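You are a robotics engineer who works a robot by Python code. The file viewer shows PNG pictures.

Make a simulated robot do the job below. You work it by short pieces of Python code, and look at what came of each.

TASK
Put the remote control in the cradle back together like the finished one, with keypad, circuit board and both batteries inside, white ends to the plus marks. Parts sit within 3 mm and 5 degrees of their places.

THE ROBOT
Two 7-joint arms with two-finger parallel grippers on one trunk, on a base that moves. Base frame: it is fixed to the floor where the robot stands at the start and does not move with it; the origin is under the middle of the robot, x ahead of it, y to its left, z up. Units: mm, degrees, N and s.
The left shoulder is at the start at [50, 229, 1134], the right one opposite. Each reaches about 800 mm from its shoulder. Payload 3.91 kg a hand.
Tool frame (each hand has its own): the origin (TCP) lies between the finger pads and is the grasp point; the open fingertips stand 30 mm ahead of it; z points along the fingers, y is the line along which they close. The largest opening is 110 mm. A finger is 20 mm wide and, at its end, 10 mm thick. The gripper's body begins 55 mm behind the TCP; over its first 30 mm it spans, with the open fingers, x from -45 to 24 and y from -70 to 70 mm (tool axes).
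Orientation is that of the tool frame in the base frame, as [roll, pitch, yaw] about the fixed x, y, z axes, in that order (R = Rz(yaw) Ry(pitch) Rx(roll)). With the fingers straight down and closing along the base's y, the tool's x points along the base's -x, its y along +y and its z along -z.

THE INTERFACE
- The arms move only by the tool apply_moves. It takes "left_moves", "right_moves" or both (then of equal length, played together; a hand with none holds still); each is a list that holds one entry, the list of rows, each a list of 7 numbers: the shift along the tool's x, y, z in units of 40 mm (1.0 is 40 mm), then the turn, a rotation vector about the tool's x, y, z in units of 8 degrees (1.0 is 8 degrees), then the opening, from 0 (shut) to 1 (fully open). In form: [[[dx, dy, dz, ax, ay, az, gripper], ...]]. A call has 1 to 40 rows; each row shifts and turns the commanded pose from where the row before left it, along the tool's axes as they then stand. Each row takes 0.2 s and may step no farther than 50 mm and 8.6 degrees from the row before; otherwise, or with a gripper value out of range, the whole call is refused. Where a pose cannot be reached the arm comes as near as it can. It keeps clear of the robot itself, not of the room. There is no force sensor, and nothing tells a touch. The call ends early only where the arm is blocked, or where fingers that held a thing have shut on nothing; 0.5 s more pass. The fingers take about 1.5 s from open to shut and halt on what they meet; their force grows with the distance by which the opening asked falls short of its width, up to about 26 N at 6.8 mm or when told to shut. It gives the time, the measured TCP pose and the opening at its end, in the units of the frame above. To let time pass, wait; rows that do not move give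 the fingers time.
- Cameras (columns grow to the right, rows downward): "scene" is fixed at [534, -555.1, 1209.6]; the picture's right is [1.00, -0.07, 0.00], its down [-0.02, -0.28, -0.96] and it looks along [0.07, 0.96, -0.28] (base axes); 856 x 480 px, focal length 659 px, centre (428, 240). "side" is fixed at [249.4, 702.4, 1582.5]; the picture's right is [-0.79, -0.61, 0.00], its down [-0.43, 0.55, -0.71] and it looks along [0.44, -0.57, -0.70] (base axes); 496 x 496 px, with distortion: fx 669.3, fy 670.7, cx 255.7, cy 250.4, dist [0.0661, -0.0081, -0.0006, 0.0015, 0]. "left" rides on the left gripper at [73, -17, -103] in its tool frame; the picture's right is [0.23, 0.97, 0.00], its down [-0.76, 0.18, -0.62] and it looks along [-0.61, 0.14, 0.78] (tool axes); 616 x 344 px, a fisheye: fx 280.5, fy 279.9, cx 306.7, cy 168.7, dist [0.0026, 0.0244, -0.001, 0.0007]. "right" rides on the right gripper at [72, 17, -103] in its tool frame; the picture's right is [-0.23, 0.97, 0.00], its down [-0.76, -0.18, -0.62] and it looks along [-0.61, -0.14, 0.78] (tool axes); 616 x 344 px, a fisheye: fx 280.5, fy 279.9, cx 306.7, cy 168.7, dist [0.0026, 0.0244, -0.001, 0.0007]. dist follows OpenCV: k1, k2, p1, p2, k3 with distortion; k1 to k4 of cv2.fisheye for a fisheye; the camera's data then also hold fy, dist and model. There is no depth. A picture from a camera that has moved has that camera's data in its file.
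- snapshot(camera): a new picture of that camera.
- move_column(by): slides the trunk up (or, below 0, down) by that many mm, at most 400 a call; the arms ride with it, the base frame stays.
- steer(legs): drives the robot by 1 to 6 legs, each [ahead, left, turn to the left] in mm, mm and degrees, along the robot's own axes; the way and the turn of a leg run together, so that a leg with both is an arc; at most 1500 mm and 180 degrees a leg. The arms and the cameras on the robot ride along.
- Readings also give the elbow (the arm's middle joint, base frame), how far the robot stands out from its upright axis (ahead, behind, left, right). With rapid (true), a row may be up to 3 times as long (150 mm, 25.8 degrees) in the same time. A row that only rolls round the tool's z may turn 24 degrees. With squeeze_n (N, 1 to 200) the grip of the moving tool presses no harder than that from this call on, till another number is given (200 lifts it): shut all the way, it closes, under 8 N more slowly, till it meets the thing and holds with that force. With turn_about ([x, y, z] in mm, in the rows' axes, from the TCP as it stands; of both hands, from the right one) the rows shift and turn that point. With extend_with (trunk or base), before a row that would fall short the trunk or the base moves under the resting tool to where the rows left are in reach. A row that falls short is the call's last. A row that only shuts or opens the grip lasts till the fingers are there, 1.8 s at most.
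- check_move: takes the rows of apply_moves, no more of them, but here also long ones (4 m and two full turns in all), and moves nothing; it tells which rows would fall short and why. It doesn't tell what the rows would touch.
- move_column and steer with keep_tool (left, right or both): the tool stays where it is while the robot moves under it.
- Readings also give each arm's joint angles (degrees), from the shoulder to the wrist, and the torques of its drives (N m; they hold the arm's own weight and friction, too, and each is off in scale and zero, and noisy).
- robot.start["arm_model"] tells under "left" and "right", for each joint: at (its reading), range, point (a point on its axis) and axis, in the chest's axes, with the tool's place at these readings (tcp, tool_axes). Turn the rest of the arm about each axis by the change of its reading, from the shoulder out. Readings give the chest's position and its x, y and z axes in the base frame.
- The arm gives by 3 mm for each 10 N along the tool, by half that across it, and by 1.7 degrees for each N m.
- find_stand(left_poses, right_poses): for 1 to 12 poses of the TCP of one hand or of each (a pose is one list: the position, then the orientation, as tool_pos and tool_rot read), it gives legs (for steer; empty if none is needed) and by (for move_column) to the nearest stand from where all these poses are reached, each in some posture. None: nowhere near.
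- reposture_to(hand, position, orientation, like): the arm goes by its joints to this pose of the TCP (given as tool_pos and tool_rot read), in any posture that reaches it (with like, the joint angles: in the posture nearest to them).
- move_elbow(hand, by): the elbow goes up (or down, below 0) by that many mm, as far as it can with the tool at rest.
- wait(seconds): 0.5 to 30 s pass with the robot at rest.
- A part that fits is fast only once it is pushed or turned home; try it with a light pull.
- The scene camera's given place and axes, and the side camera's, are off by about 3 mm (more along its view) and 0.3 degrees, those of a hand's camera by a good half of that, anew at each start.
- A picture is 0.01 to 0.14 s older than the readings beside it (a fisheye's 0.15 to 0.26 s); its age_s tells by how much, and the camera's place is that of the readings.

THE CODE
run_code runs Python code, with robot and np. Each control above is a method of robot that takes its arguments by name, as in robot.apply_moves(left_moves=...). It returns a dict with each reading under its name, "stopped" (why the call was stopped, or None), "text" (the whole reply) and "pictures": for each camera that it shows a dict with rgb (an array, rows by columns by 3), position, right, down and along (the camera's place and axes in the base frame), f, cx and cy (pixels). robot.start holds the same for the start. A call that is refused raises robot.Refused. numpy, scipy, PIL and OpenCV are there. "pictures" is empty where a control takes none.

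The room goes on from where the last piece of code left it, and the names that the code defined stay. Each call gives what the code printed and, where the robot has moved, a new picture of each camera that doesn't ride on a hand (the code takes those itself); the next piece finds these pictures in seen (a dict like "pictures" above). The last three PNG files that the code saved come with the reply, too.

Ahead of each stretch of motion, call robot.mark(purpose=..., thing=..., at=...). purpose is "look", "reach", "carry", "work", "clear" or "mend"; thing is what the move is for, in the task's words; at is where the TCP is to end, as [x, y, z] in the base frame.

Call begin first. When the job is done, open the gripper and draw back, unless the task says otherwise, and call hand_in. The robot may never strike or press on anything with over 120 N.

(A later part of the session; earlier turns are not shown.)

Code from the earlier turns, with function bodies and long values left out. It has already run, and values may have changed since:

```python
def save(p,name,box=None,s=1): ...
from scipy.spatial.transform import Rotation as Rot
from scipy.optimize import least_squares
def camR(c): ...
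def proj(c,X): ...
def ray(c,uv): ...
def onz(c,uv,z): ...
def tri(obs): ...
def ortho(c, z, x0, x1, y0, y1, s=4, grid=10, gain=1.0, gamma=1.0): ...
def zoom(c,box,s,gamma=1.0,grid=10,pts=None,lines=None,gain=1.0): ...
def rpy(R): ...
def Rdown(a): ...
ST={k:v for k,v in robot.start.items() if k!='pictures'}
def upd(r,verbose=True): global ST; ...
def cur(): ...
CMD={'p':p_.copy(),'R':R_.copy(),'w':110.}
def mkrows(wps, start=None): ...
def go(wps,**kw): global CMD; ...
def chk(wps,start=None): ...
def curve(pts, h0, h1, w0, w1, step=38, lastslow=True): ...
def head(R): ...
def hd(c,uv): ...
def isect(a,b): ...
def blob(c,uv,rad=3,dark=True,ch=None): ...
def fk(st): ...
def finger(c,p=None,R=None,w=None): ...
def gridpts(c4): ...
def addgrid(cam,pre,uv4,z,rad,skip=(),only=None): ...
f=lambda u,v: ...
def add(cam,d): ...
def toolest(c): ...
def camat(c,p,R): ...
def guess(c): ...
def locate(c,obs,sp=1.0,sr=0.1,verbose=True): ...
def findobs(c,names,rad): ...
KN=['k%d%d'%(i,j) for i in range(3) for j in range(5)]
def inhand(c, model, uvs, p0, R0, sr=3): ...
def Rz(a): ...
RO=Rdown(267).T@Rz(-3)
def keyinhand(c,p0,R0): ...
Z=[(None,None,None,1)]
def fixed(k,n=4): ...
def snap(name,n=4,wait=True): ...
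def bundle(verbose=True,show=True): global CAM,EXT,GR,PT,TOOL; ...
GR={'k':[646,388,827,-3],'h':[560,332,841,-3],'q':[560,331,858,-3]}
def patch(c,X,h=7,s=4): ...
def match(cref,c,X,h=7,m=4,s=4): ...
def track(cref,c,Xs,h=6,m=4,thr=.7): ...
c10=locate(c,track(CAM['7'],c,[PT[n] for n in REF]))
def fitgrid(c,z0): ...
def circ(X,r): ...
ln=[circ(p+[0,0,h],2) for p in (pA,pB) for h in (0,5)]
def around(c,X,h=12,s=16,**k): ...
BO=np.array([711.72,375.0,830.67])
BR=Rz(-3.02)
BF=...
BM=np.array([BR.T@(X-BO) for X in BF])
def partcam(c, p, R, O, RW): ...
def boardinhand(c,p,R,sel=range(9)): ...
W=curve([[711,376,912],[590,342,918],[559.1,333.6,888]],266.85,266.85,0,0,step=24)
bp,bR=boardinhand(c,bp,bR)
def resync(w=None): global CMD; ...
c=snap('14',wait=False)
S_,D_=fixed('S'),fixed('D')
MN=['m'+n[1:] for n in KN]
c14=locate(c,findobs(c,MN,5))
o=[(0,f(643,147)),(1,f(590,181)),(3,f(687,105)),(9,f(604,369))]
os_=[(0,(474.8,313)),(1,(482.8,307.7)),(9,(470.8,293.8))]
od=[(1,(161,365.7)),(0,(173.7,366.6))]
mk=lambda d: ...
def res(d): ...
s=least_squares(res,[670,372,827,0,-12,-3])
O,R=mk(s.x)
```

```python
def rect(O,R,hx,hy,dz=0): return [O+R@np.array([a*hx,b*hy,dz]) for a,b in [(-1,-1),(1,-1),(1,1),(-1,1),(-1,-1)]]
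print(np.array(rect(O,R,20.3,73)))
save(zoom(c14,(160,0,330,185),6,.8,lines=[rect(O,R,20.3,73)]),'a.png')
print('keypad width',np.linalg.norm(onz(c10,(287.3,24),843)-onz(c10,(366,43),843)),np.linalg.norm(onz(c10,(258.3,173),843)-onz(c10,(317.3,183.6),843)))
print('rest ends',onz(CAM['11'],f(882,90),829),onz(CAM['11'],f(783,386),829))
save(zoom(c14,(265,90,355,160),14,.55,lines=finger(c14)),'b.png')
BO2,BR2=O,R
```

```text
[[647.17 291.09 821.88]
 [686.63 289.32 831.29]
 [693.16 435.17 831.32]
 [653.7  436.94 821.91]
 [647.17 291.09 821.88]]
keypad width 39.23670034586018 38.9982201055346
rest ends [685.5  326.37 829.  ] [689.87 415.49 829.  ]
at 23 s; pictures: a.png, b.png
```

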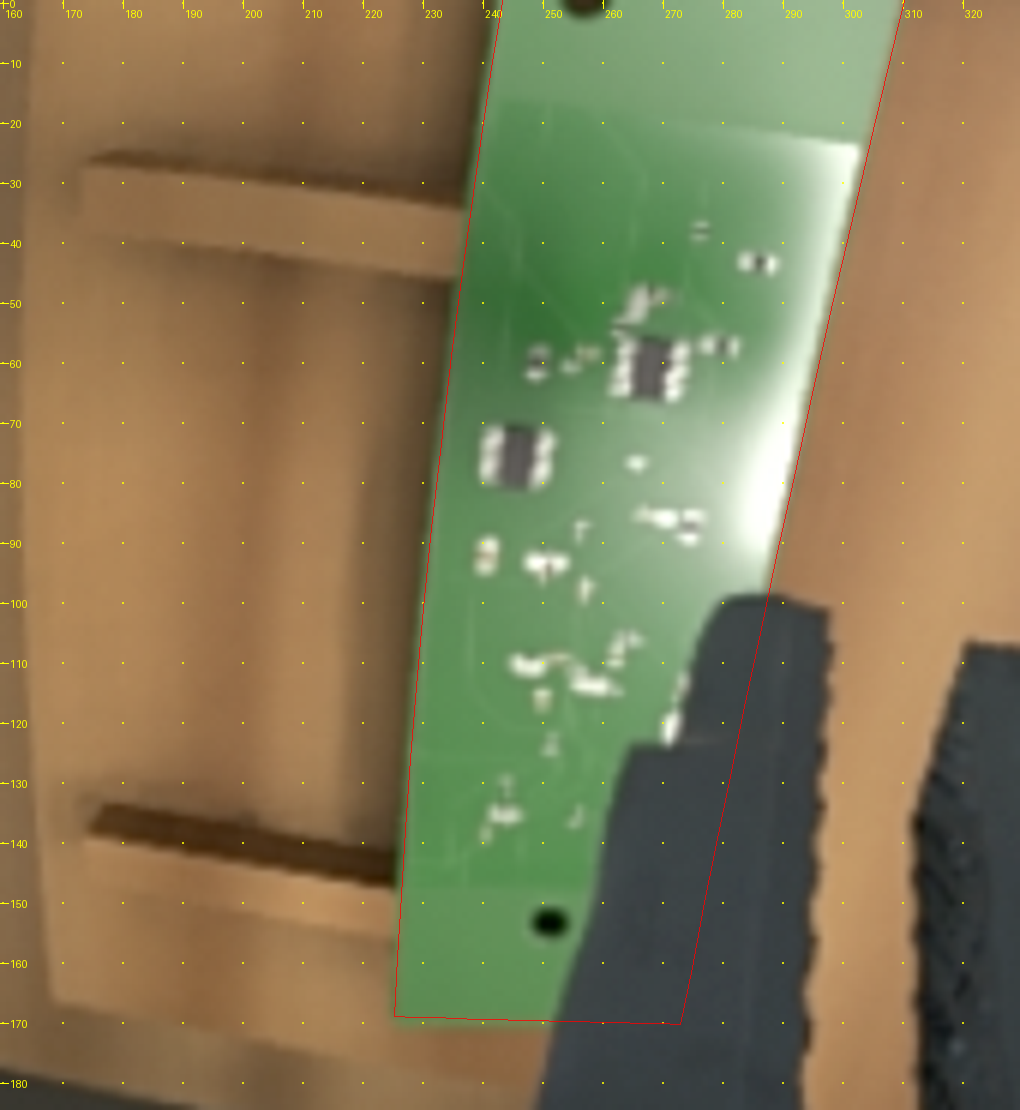

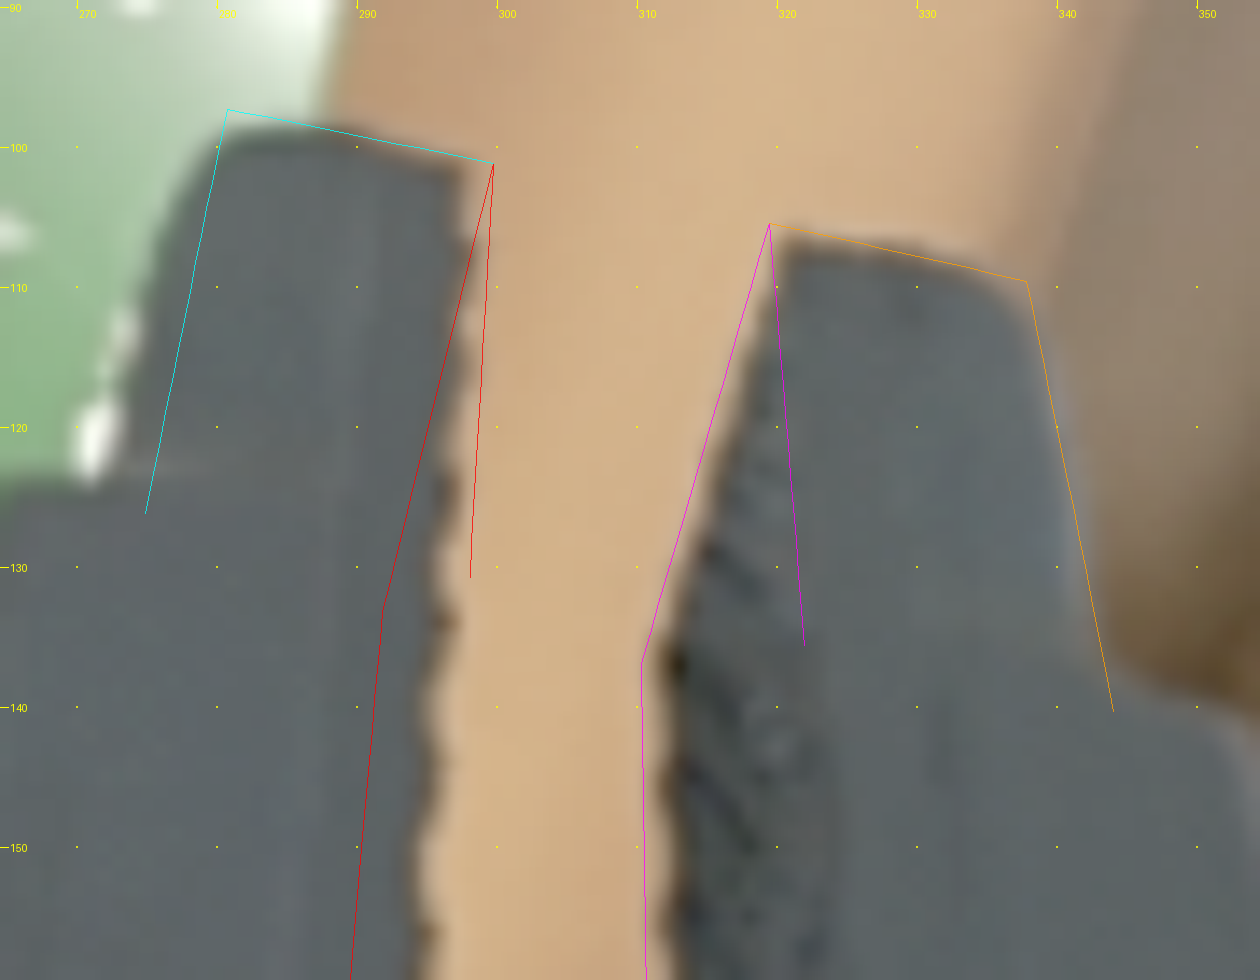

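```python
robot.mark(purpose='mend',thing='circuit board',at=[673,363,851])
CMD['w']=58
r=go([([656,359.5,899],Rdown(267.2),58,9),([670,362.5,884],Rdown(267.35),58,11),([673,363,870],None,58,15),([673,363,856],None,None,15),([673,363,850.5],None,None,6)]); c=snap('15')
c15=locate(c,findobs(c,MN,5))
save(zoom(c15,(190,0,430,220),5,0.7,lines=finger(c15)+[rect(BO2,BR2,20.3,73)]),'a.png')
```

```text
t 25.0 stop None pos [673.0, 363.4, 851.3] rot [-180.0, 0.1, -92.6] w 57.8 
 q [17.3, 103.9, -48.4, 98.4, 100.4, -58.5, 113.4] tau [4.32, 13.19, 5.78, -0.97, 0.06, 0.02, -0.08] elbow [432.3, 460.3, 1197.9] chest [140.1, 9.4, 1133.5]
 rows 7 cmd [673.  363.  850.5] meas-cmd [0.  0.4 0.8] [ 0.1  -0.    0.05]
snap 15 read [673.  363.4 851.3] cam [675.03 364.96 851.48] fk [673.08 363.   850.72] cmd [673.  363.  850.5] w 57.8 tau [4.4, 13.96, 5.6, -0.43, 0.0, 0.14, -0.03]
tool [673.18 363.03 850.83] rpy [-179.95    0.05  -92.59] -cmd [0.18 0.03 0.33] d [-0.53 -0.76 -0.33  0.02 -0.01  0.01] rms 0.05
at 26 s; pictures: scene, side, a.png
```

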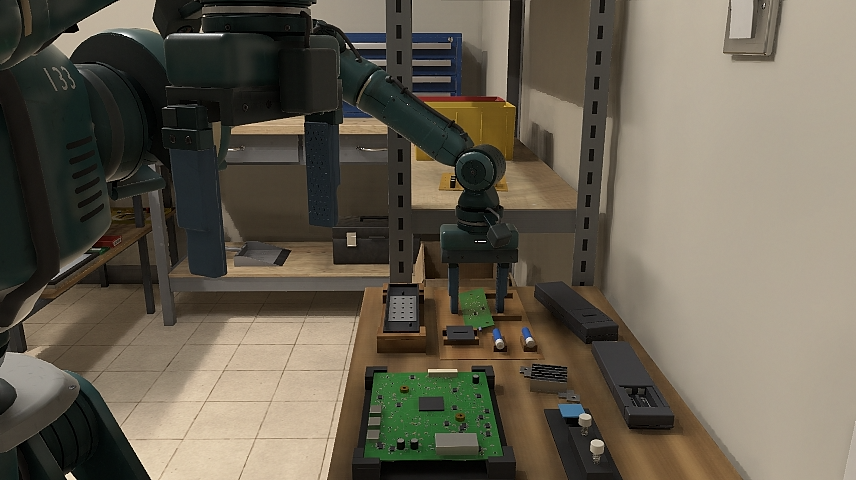

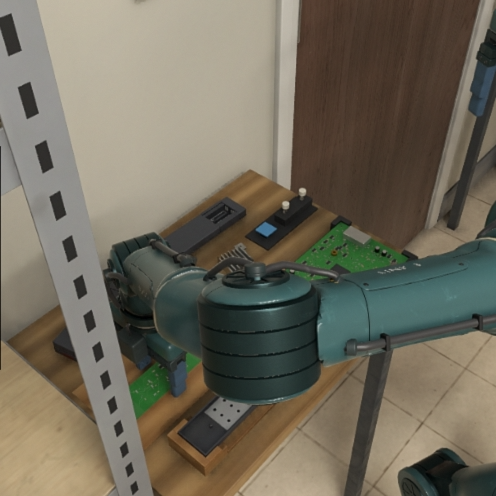

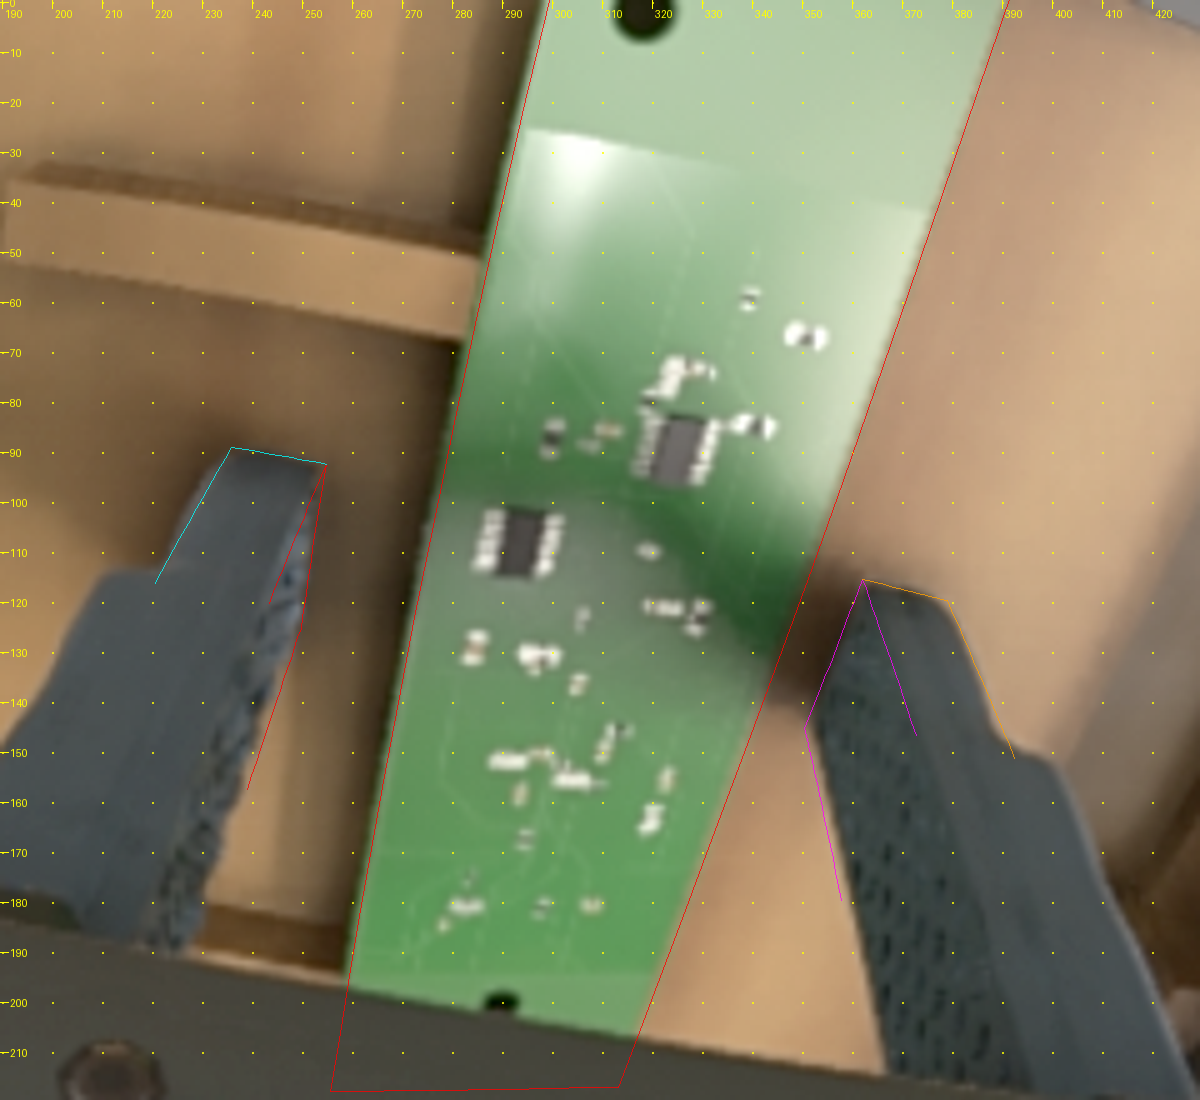

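```python
r=go([(CMD['p']+[0,0,-.3],None,None,5),(None,None,0,1)],squeeze_n=10); c=snap('16')
c16=locate(c,findobs(c,MN,5))
def boardinhand(c,p,R,sel=range(9),m=4):
    for it in range(2):
        h=partcam(c,p,R,BO,BR); M=[];U=[]
        for i in sel:
            u,sc,d=match(CAM['11'],h,BF[i],5,m)
            if sc>.6: M.append(BM[i]);U.append(u)
        print(len(M),end=' '); p,R=inhand(c,M,U,p,RO,sr=30)
    return p,R
save(zoom(c16,(190,0,430,220),5,0.7),'a.png')
bp,bR=boardinhand(c,np.array([0,0,24]),c16['tR'].T@BR2)
```

```text
t 27.0 stop None pos [672.9, 363.0, 851.4] rot [-180.0, 0.0, -92.6] w 38.9 
 q [17.4, 104.0, -48.5, 98.5, 100.4, -58.3, 113.4] tau [4.08, 13.04, 5.46, -0.65, -0.02, -0.02, -0.02] elbow [432.3, 460.3, 1197.9] chest [140.3, 9.3, 1133.4]
 rows 2 cmd [673.  363.  850.2] meas-cmd [-0.1  0.   1.2] [-0.   -0.    0.05]
snap 16 read [672.9 363.  851.4] cam [674.9  364.48 851.61] fk [672.47 362.52 850.12] cmd [673.  363.  850.2] w 38.9 tau [4.12, 13.39, 5.27, -0.52, 0.04, 0.05, -0.05]
tool [673.03 362.63 850.86] rpy [-179.94   -0.03  -92.59] -cmd [ 0.03 -0.37  0.66] d [-0.39 -0.7  -0.19  0.03 -0.01  0.03] rms 0.04
8 in hand [-0.19  0.2  23.72] rot [15.15  0.14  0.08] rms 0.15
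8 in hand [-0.19  0.2  23.73] rot [15.06  0.11  0.1 ] rms 0.15
at 28 s; pictures: scene, side, a.png
```

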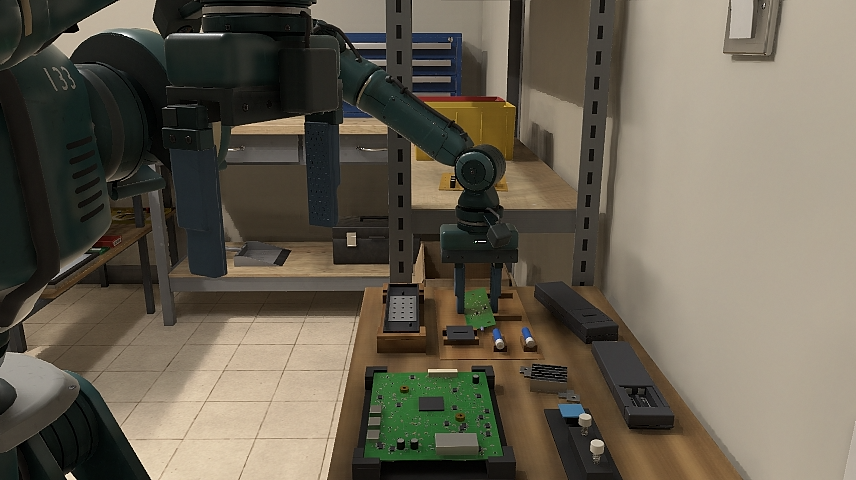

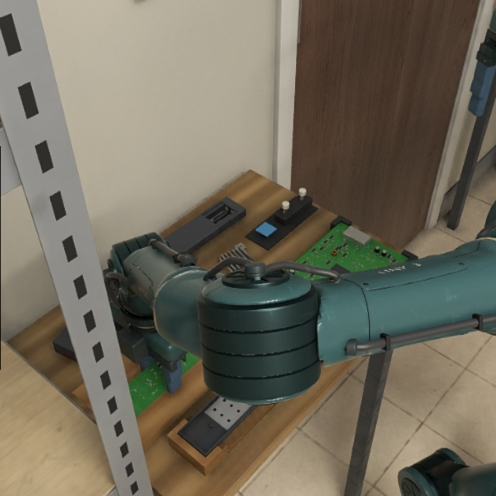

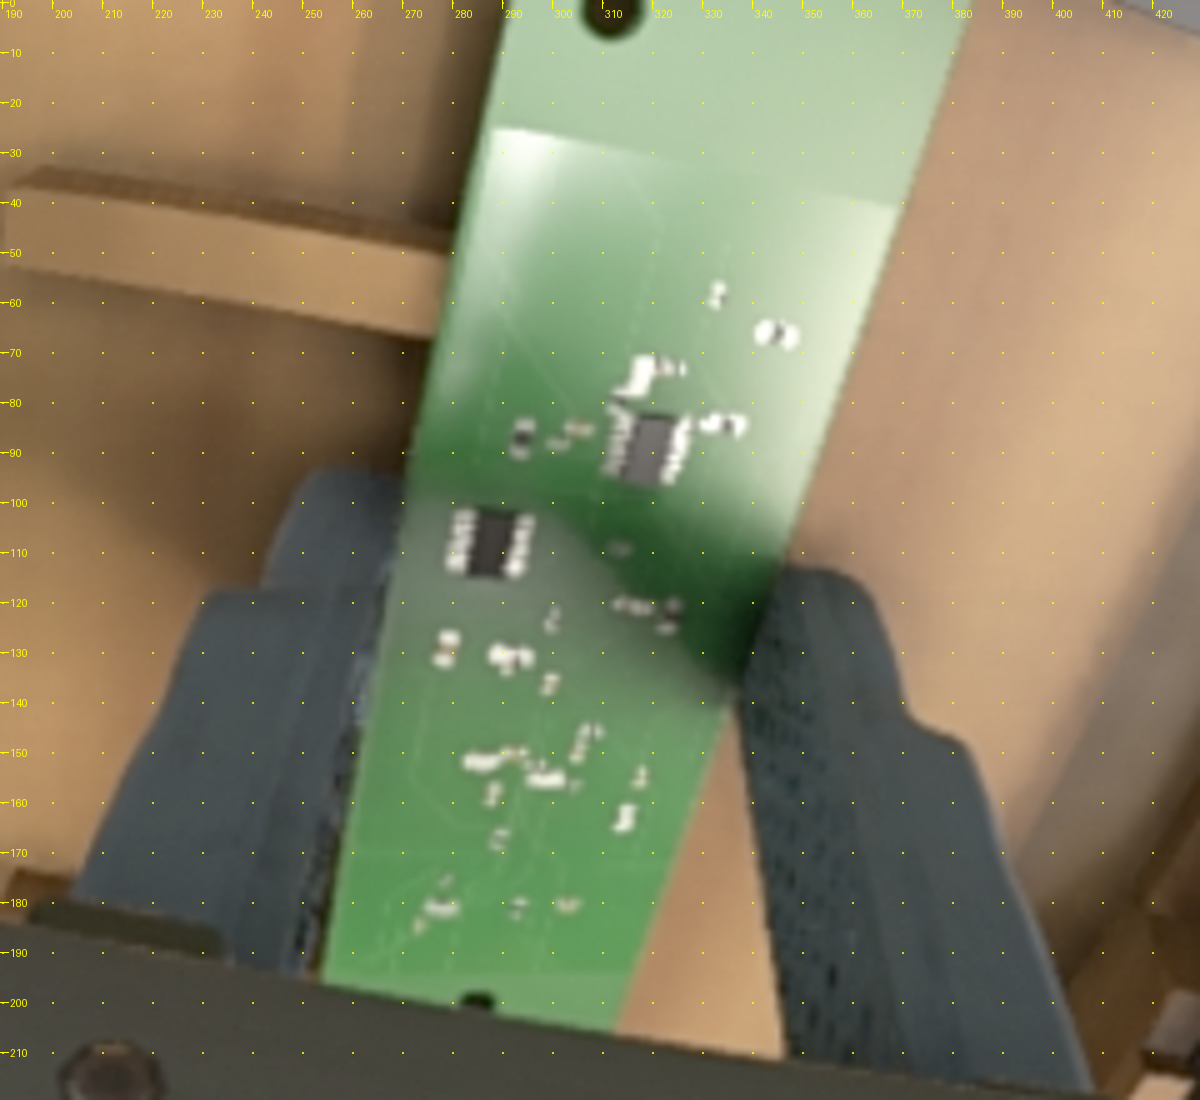

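```python
robot.mark(purpose='mend',thing='circuit board',at=[709,371,856])
r=go([([680,364.5,854.5],None,None,9),([709,371,860.6],Rdown(267),None,11)]+Z+[(None,None,50,1)]); 
if r['stopped']: resync()
c=snap('17'); c17=locate(c,findobs(c,MN,4))
save(zoom(c17,(190,0,430,220),5,0.7),'a.png')
bp,bR=boardinhand(c,np.array([0,0,30]),RO)
print('board',c17['tp']+c17['tR']@bp,rpy(c17['tR']@bR))
```

```text
t 28.7 stop stopped in row 4 (left hand): the held thing left the tool; the commanded pose is now the measured one pos [693.5, 368.3, 858.1] rot [179.4, -0.1, -92.5] w 20.6 
 q [17.8, 100.6, -44.4, 93.0, 100.0, -64.1, 110.8] tau [5.27, 14.52, 6.27, -0.23, 0.1, 0.35, -0.06] elbow [440.1, 455.3, 1178.0] chest [139.3, 9.9, 1134.2]
 rows 6 cmd [709.  371.  860.6] meas-cmd [-15.5  -2.7  -2.5] [-0.07  0.6   0.5 ]
time: 28.7
left_tool_pos: [693.5, 368.3, 858.1]
left_tool_rot: [179.4, -0.1, -92.5]
left_grip_width: 20.6
left_joint angles: [17.8, 100.6, -44.4, 93.0, 100.0, -64.1, 110.8]
left_joint torques: [5.27, 14.52, 6.27, -0.23, 0.1, 0.35, -0.06]
left_elbow: [440.1, 455.3, 1178.0]
right_tool_pos: [460.4, -137.7, 1111.7]
right_tool_rot: [179.9, 0.0, 151.6]
right_grip_width: 110.0
right_joint angles: [99.0, 8.5, -68.3, 98.9, -76.8, 111.0, -85.5]
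right_joint torques: [11.63, 0.95, 5.73, -1.12, 0.09, 0.05, -0.04]
right_elbow: [329.5, -386.0, 1189.2]
left joints allow a turn about the tool's z of: [280.0, -60.0]
trunk travel left (down, up): [-354.0, 149.0]
robot x, y, heading: [141.3, 9.9, -28.5]
stands out: [414.0, 295.0, 626.0, 313.0]
chest position: [139.3, 9.9, 1134.2]
chest axes: [[0.88, -0.4749, 0.0006], [0.4749, 0.88, 0.0004], [-0.0007, -0.0001, 1.0]]
stopped in row 4 (left hand): the held thing left the tool; the commanded pose is now the measured one
resync [692.95 368.55 858.93] [179.44  -0.05 -92.51]
snap 17 read [693.9 368.3 859.7] cam [693.66 368.83 859.38] fk [692.86 368.4  860.17] cmd [692.95 368.55 858.93] w 17.1 tau [4.62, 12.85, 5.89, -0.93, -0.15, 0.36, -0.04]
tool [693.21 367.74 859.25] rpy [179.37  -0.04 -92.6 ] -cmd [ 0.26 -0.81  0.32] d [-0.26 -0.77 -0.5   0.03 -0.02  0.04] rms 0.04
2 in hand [-14.78  17.04  53.42] rot [-5.83 -2.97 37.66] rms 0.01
0 Traceback (most recent call last):
  File "code32", line 7, in <module>
    bp,bR=boardinhand(c,np.array([0,0,30]),RO)
          ~~~~~~~~~~~^^^^^^^^^^^^^^^^^^^^^^^^^
  File "code31", line 10, in boardinhand
    print(len(M),end=' '); p,R=inhand(c,M,U,p,RO,sr=30)
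                               ~~~~~~^^^^^^^^^^^^^^^^^^
  File "code14", line 9, in inhand
    s=least_squares(res,np.zeros(6)); print('in hand',mk(s.x)[0],'rot',s.x[3:],'rms %.2f'%(.3*np.sqrt((res(s.x)[:-3]**2).mean()))); return mk(s.x)
  File "code14", line 8, in res
    p,R=mk(d); return np.r_[((proj(h,p+M@R.T)-np.array(uvs))/.3).ravel(),d[3:]/sr]
                                       ~^~~~
ValueError: matmul: Input operand 1 has a mismatch in its core dimension 0, with gufunc signature (n?,k),(k,m?)->(n?,m?) (size 3 is different from 0)
at 30 s; pictures: scene, side, a.png
```

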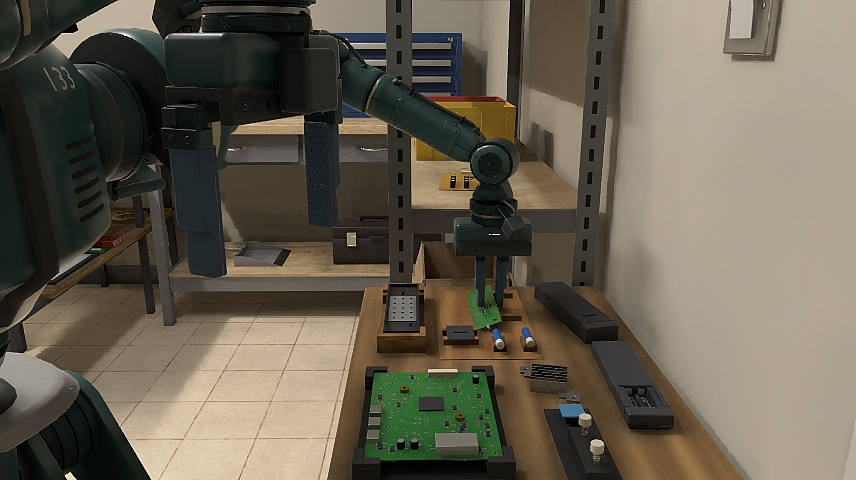

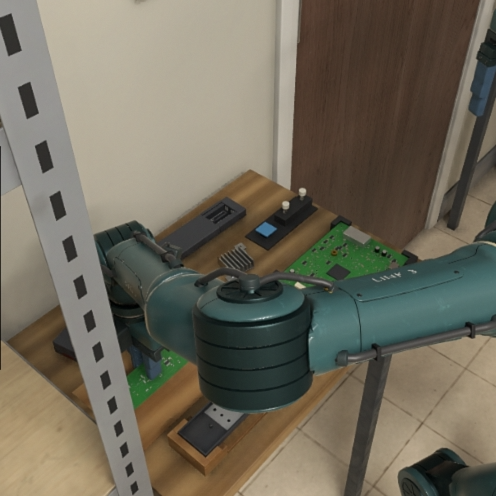

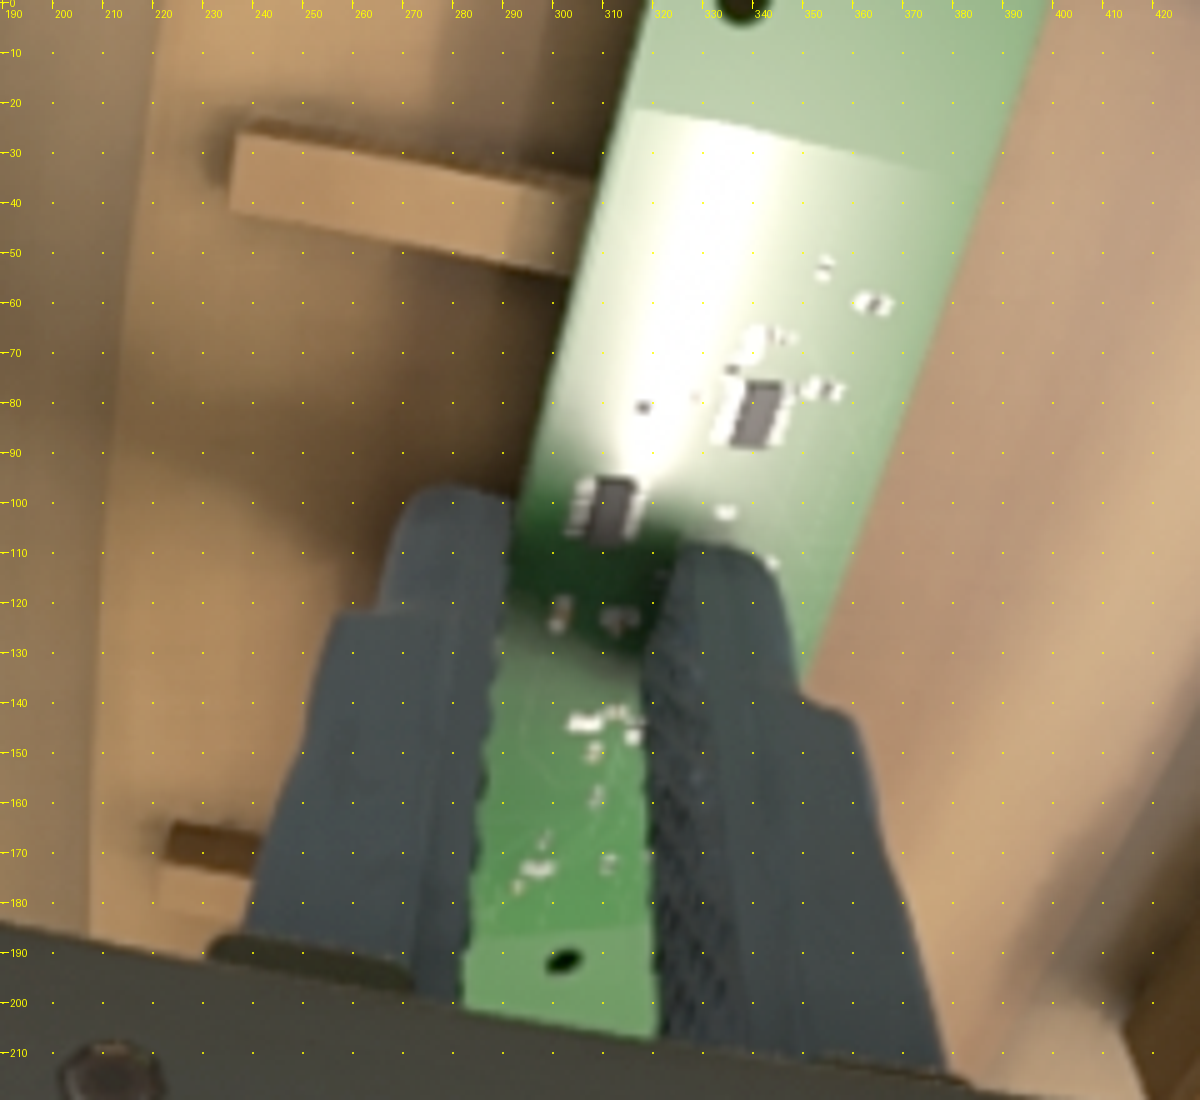

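```python
def fitboard(obs,x0):
    def res(d):
        O,R=mk(d); return np.concatenate([proj(cm,O+R@BM[i])-uv for cm,oo in obs for i,uv in oo]+[[d[3]/.3]])
    s=least_squares(res,x0); print(s.x,res(s.x)); return mk(s.x)
BO2,BR2=fitboard([(c17,[(0,(340.7,82.5)),(1,(311.8,101.8)),(3,(364,60.3)),(9,(302.2,191.8)),(7,(313.5,123.5))])],[682,367,829,0,-20,-3])
print(np.array(rect(BO2,BR2,20.3,73)))
S_=fixed('S'); save(zoom(S_,(435,270,545,360),10,0.7,lines=[rect(BO2,BR2,20.3,73)]),'b.png')
```

```text
[681.72 365.25 828.    -0.   -23.75  -2.99] [ 0.58 -0.29  0.78 -0.22 -0.27  0.23  0.42 -0.07 -1.5   0.36 -0.  ]
[[659.36 293.32 819.83]
 [696.47 291.38 836.18]
 [704.08 437.18 836.17]
 [666.97 439.12 819.82]
 [659.36 293.32 819.83]]
at 32 s; pictures: b.png
```

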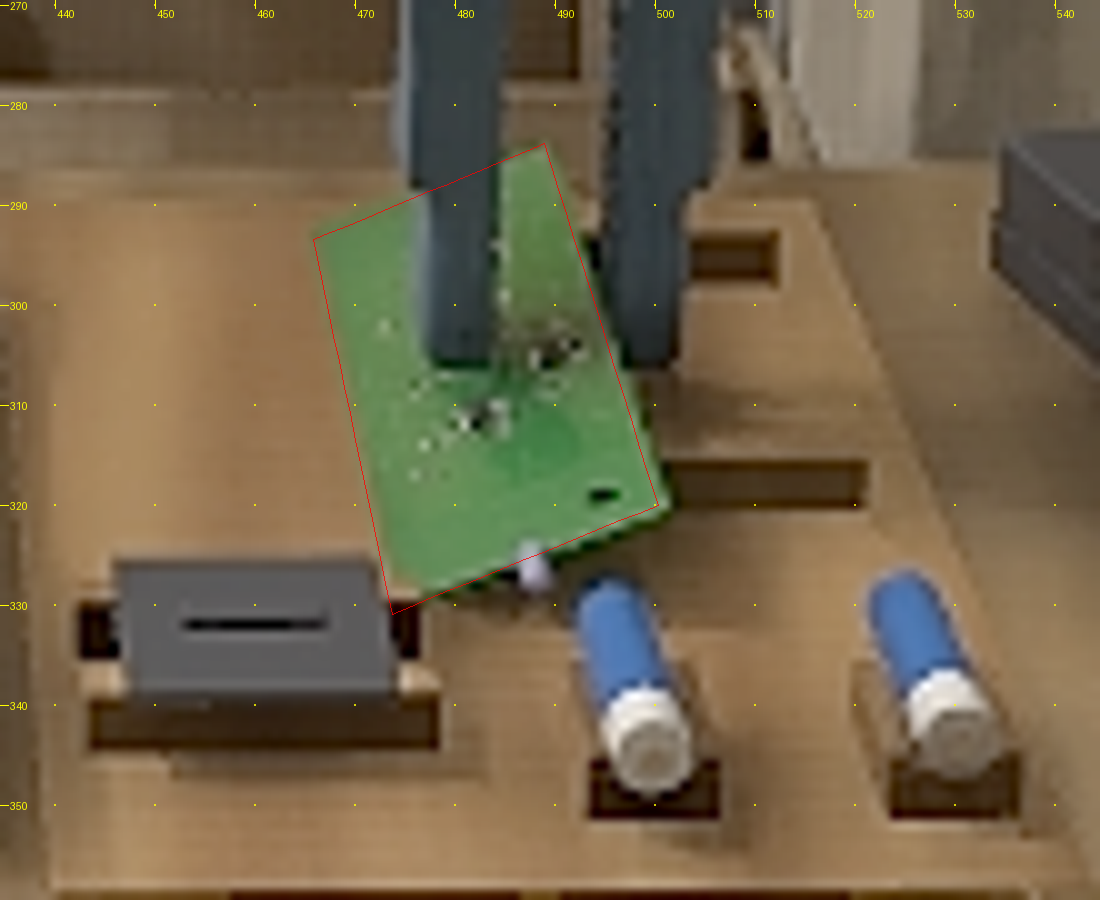

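```python
robot.mark(purpose='mend',thing='circuit board',at=[695,366,856])
CMD['w']=23
r=go([([693,368,862],Rdown(267),23,9),(None,None,62,1),([688.5,367,858],None,None,9),([688.5,366.5,850.6],None,None,9)])
if r['stopped']: resync()
c=snap('18'); c18=locate(c,findobs(c,MN,4))
save(zoom(c18,(190,0,430,220),5,0.7,lines=finger(c18)+[rect(BO2,BR2,20.3,73)]),'a.png')
```

```text
t 34.1 stop None pos [689.9, 365.4, 851.2] rot [-179.6, -0.1, -93.0] w 62.0 
 q [17.4, 101.2, -46.0, 94.6, 99.5, -61.0, 111.4] tau [3.92, 13.4, 5.5, -0.77, -0.1, -0.03, -0.07] elbow [437.2, 455.4, 1182.1] chest [139.7, 9.7, 1134.3]
 rows 4 cmd [688.5 366.5 850.6] meas-cmd [ 1.4 -1.1  0.6] [-0.12 -0.39  0.  ]
snap 18 read [690.  365.4 851.1] cam [689.68 365.97 850.82] fk [688.54 366.53 851.33] cmd [688.5 366.5 850.6] w 62.0 tau [4.19, 13.53, 5.25, -0.73, -0.09, 0.01, -0.04]
tool [689.04 366.11 850.91] rpy [-179.64    0.    -93.04] -cmd [ 0.54 -0.39  0.31] d [-0.36  0.15 -0.18  0.02 -0.01  0.  ] rms 0.05
at 35 s; pictures: scene, side, a.png
```

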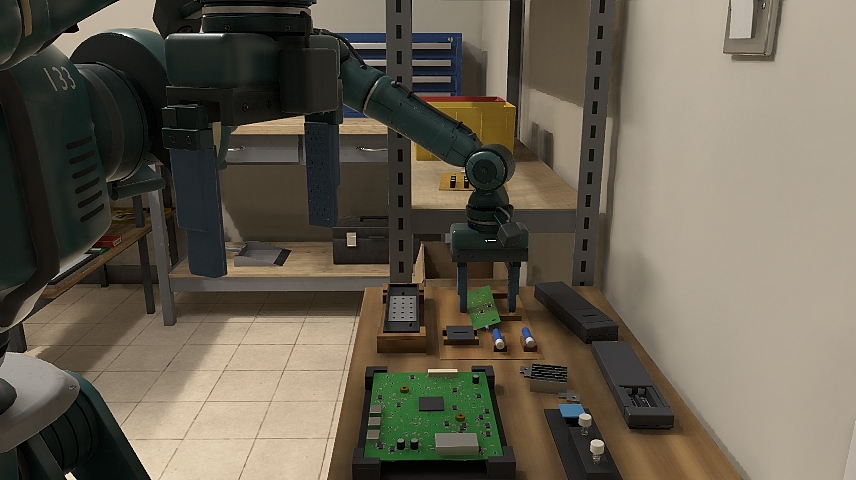

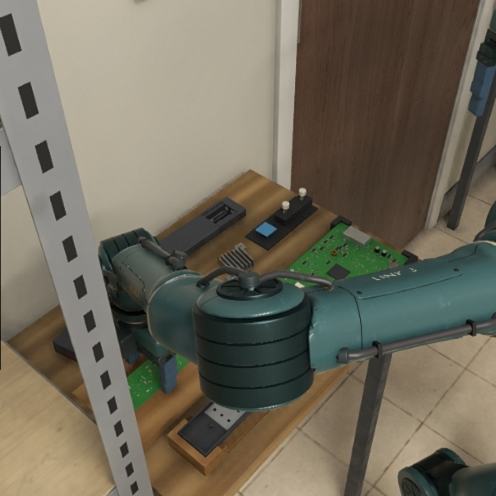

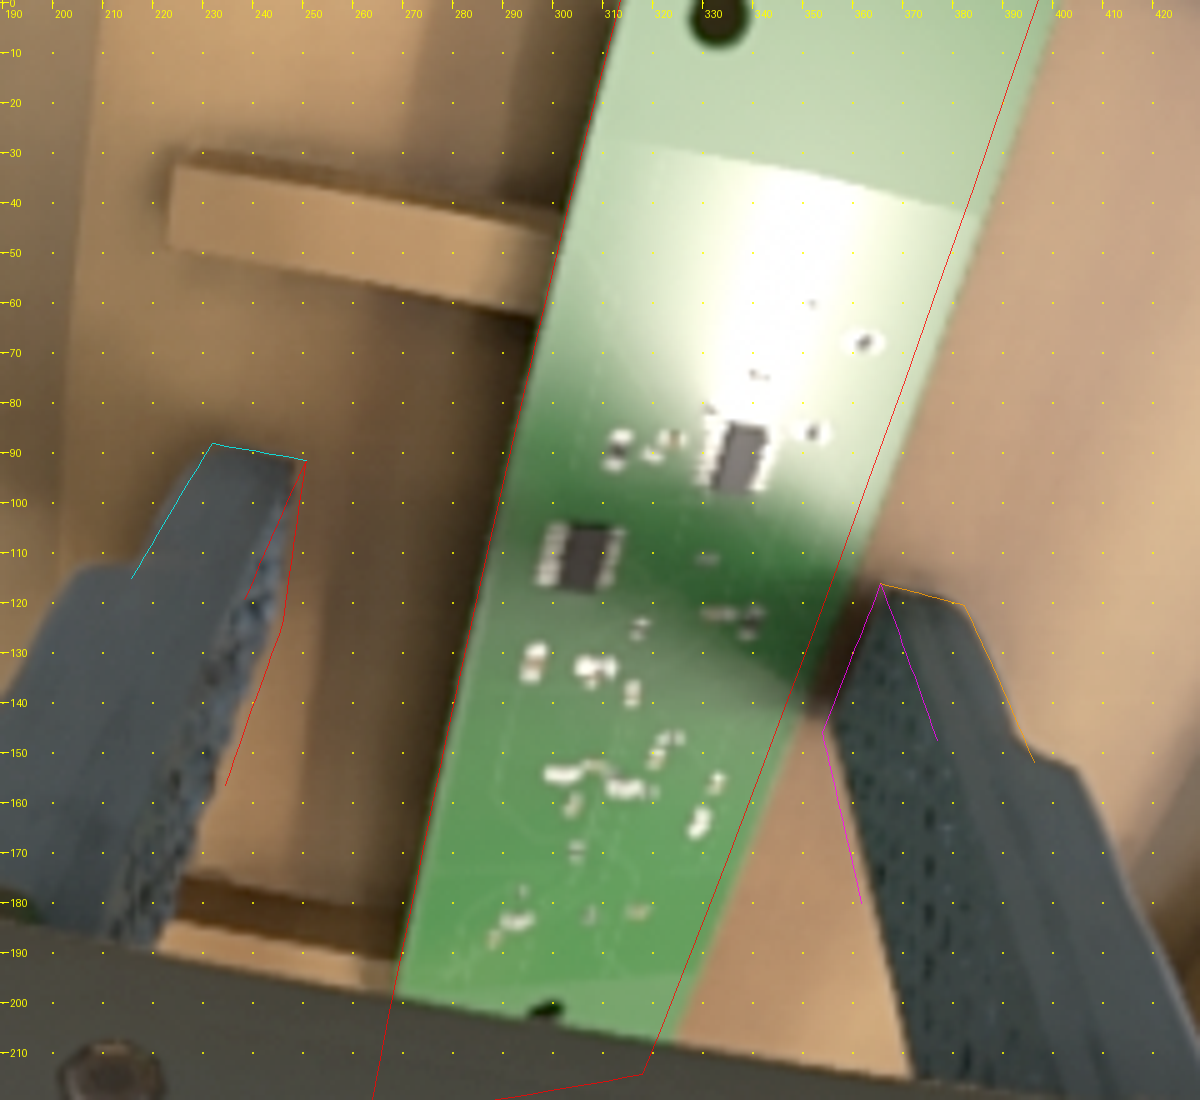

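```python
CMD['R']=c18['tR']
r=go([([692,366.3,851],Rdown(267),None,4),([707.3,365.5,851],None,None,4)]+Z+[([703,365.7,852],None,None,2.5),([694,366,856],None,None,6)])
if r['stopped']: resync()
c=snap('19'); c19=locate(c,findobs(c,MN,4))
save(zoom(c19,(190,0,430,220),5,0.7,lines=finger(c19)),'a.png')
S_=fixed('S'); save(zoom(S_,(435,270,545,360),10,0.7),'b.png')
```

```text
t 37.1 stop None pos [694.1, 366.6, 854.2] rot [179.9, 0.1, -93.1] w 62.1 
 q [17.6, 100.1, -44.4, 93.3, 99.2, -63.4, 111.0] tau [5.62, 15.56, 6.06, -0.24, 0.08, 0.1, -0.09] elbow [442.8, 457.3, 1175.2] chest [140.5, 10.7, 1133.5]
 rows 10 cmd [694. 366. 856.] meas-cmd [ 0.1  0.6 -1.8] [ 0.11  0.09 -0.1 ]
snap 19 read [694.3 366.6 854.5] cam [694.76 364.61 855.29] fk [694.04 367.13 854.61] cmd [694. 366. 856.] w 62.1 tau [5.58, 14.66, 6.43, -0.79, -0.01, 0.0, -0.04]
tool [693.93 365.53 854.46] rpy [179.86   0.03 -93.11] -cmd [-0.07 -0.47 -1.54] d [-0.44 -0.58 -0.34  0.01 -0.01  0.02] rms 0.03
at 38 s; pictures: scene, side, a.png, b.png
```

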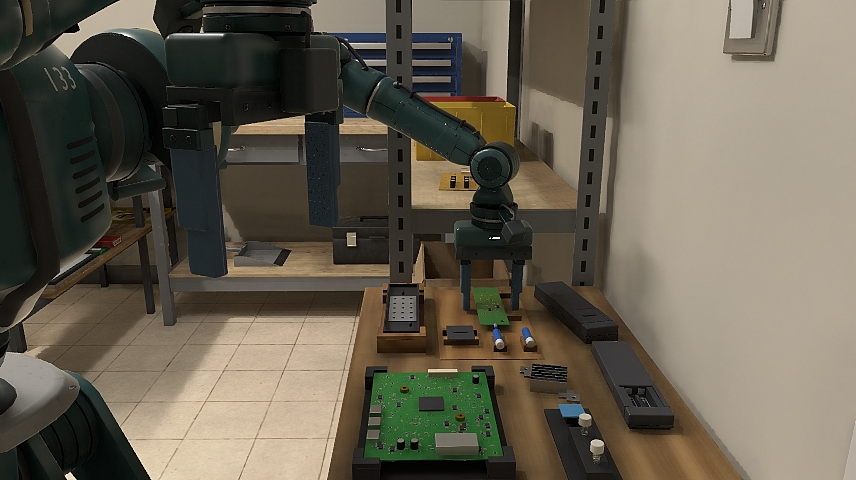

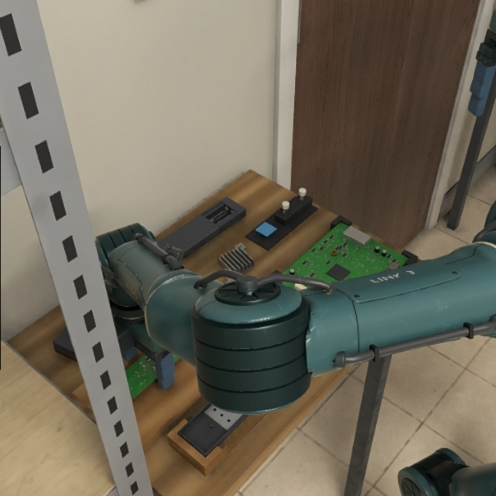

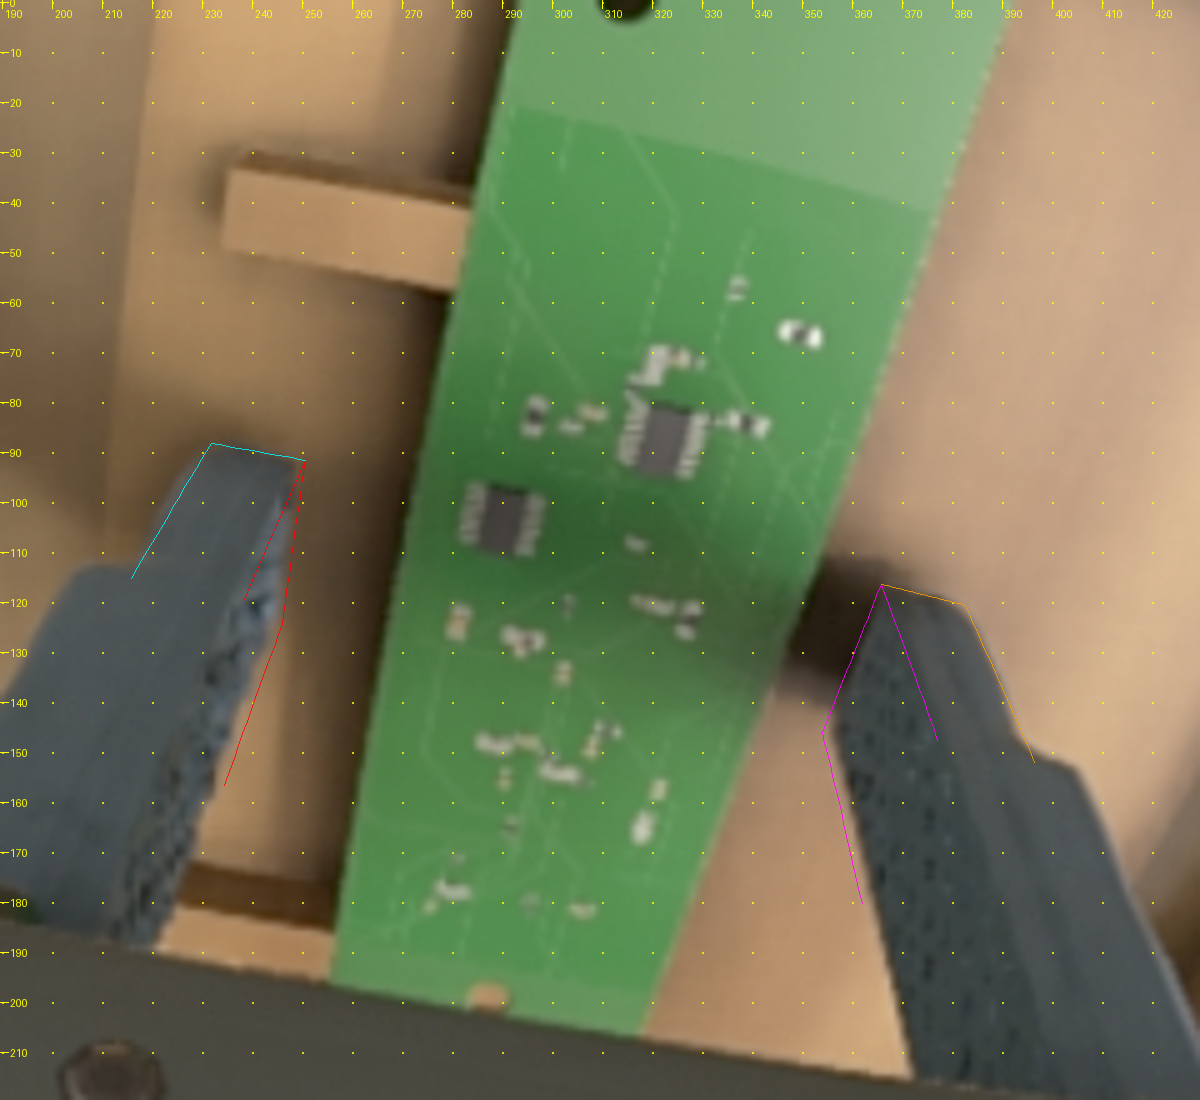

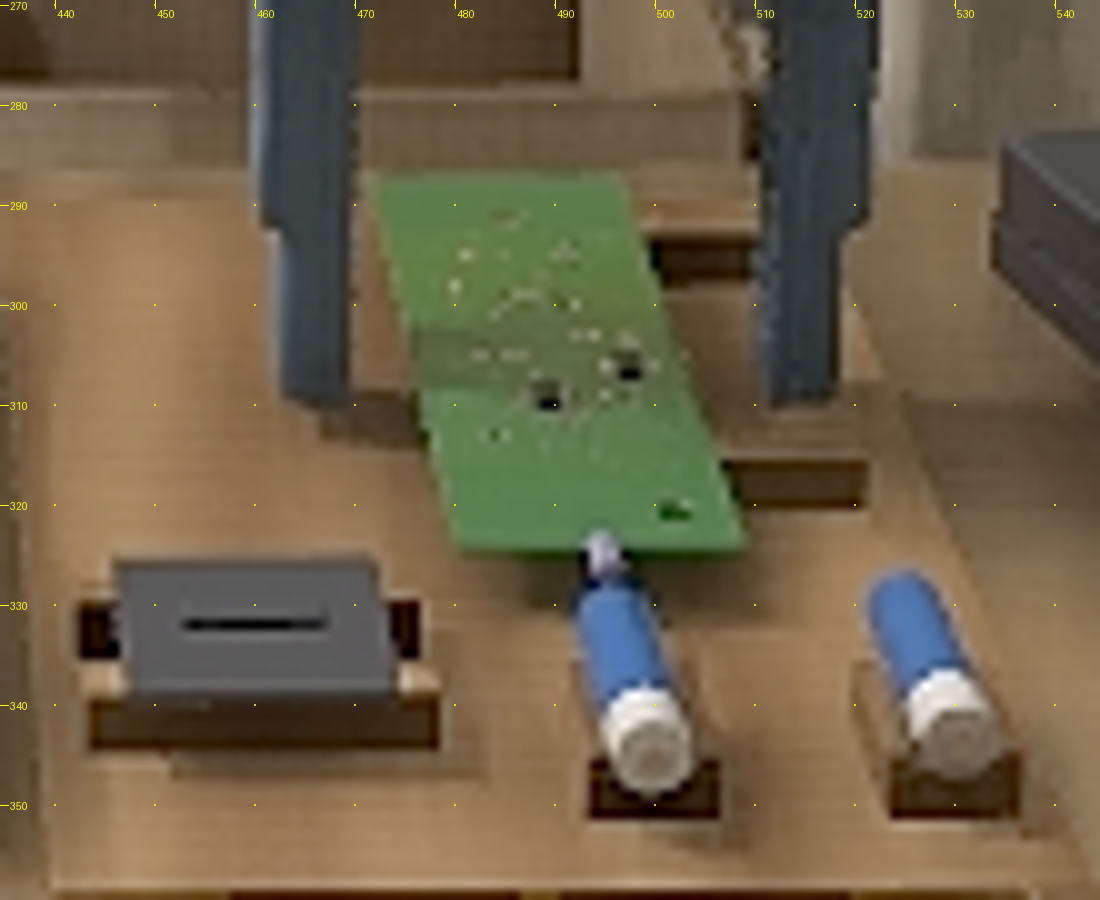

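```python
bp,bR=boardinhand(c,np.array([0,1,23.8]),RO); print('board',c19['tp']+c19['tR']@bp,rpy(c19['tR']@bR))
r=go([(CMD['p']+[0,0,1.1],None,None,4),(None,None,0,1)],squeeze_n=10); c=snap('20'); bp,bR=boardinhand(c,np.array([0,0,25]),RO)
robot.mark(purpose='carry',thing='circuit board',at=[559.6,331.5,878])
r=go([(CMD['p']+[0,0,7],None,None,4)]); c=snap('21'); bp,bR=boardinhand(c,bp,bR)
save(zoom(c,(190,0,430,220),5,0.7),'a.png')
```

```text
9 in hand [ 1.09  1.46 23.83] rot [ 0.24 -0.28  0.08] rms 0.11
9 in hand [ 1.09  1.46 23.83] rot [ 0.21 -0.28  0.07] rms 0.12
board [692.36 364.54 830.63] [ 0.32 -0.08 -3.18]
t 39.2 stop None pos [694.4, 365.8, 856.5] rot [179.9, 0.0, -93.1] w 40.3 
 q [17.7, 100.2, -44.4, 93.3, 99.3, -63.6, 111.0] tau [5.23, 15.2, 6.34, -0.63, 0.0, 0.03, -0.03] elbow [440.0, 457.8, 1176.6] chest [140.4, 10.7, 1133.5]
 rows 2 cmd [694.  366.  857.1] meas-cmd [ 0.4 -0.2 -0.6] [ 0.01  0.1  -0.1 ]
snap 20 read [694.4 365.8 856.5] cam [695.05 365.34 855.81] fk [694.33 366.48 856.06] cmd [694.  366.  857.1] w 40.3 tau [5.22, 15.1, 6.31, -0.54, -0.01, 0.02, -0.04]
9 in hand [ 0.98  0.02 25.02] rot [ 0.99 -0.17  0.06] rms 0.10
9 in hand [ 0.97  0.03 25.04] rot [ 1.02 -0.22  0.07] rms 0.10
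t 40.5 stop None pos [694.2, 365.8, 862.6] rot [179.9, 0.0, -93.0] w 40.3 
 q [18.0, 101.0, -44.1, 93.6, 99.9, -64.2, 110.8] tau [5.7, 15.81, 6.47, -0.69, 0.08, -0.05, -0.08] elbow [440.9, 458.7, 1181.0] chest [140.4, 10.6, 1133.5]
 rows 2 cmd [694.  366.  864.1] meas-cmd [ 0.2 -0.2 -1.5] [0.01 0.1  0.  ]
snap 21 read [694.2 365.9 862.7] cam [694.63 365.92 863.01] fk [694.   367.51 862.8 ] cmd [694.  366.  864.1] w 40.3 tau [5.12, 15.07, 6.35, -0.71, 0.0, 0.02, -0.04]
9 in hand [ 0.97  0.03 25.06] rot [ 0.94 -0.23  0.07] rms 0.10
9 in hand [ 0.97  0.03 25.06] rot [ 0.93 -0.23  0.07] rms 0.10
at 41 s; pictures: scene, side, a.png
```

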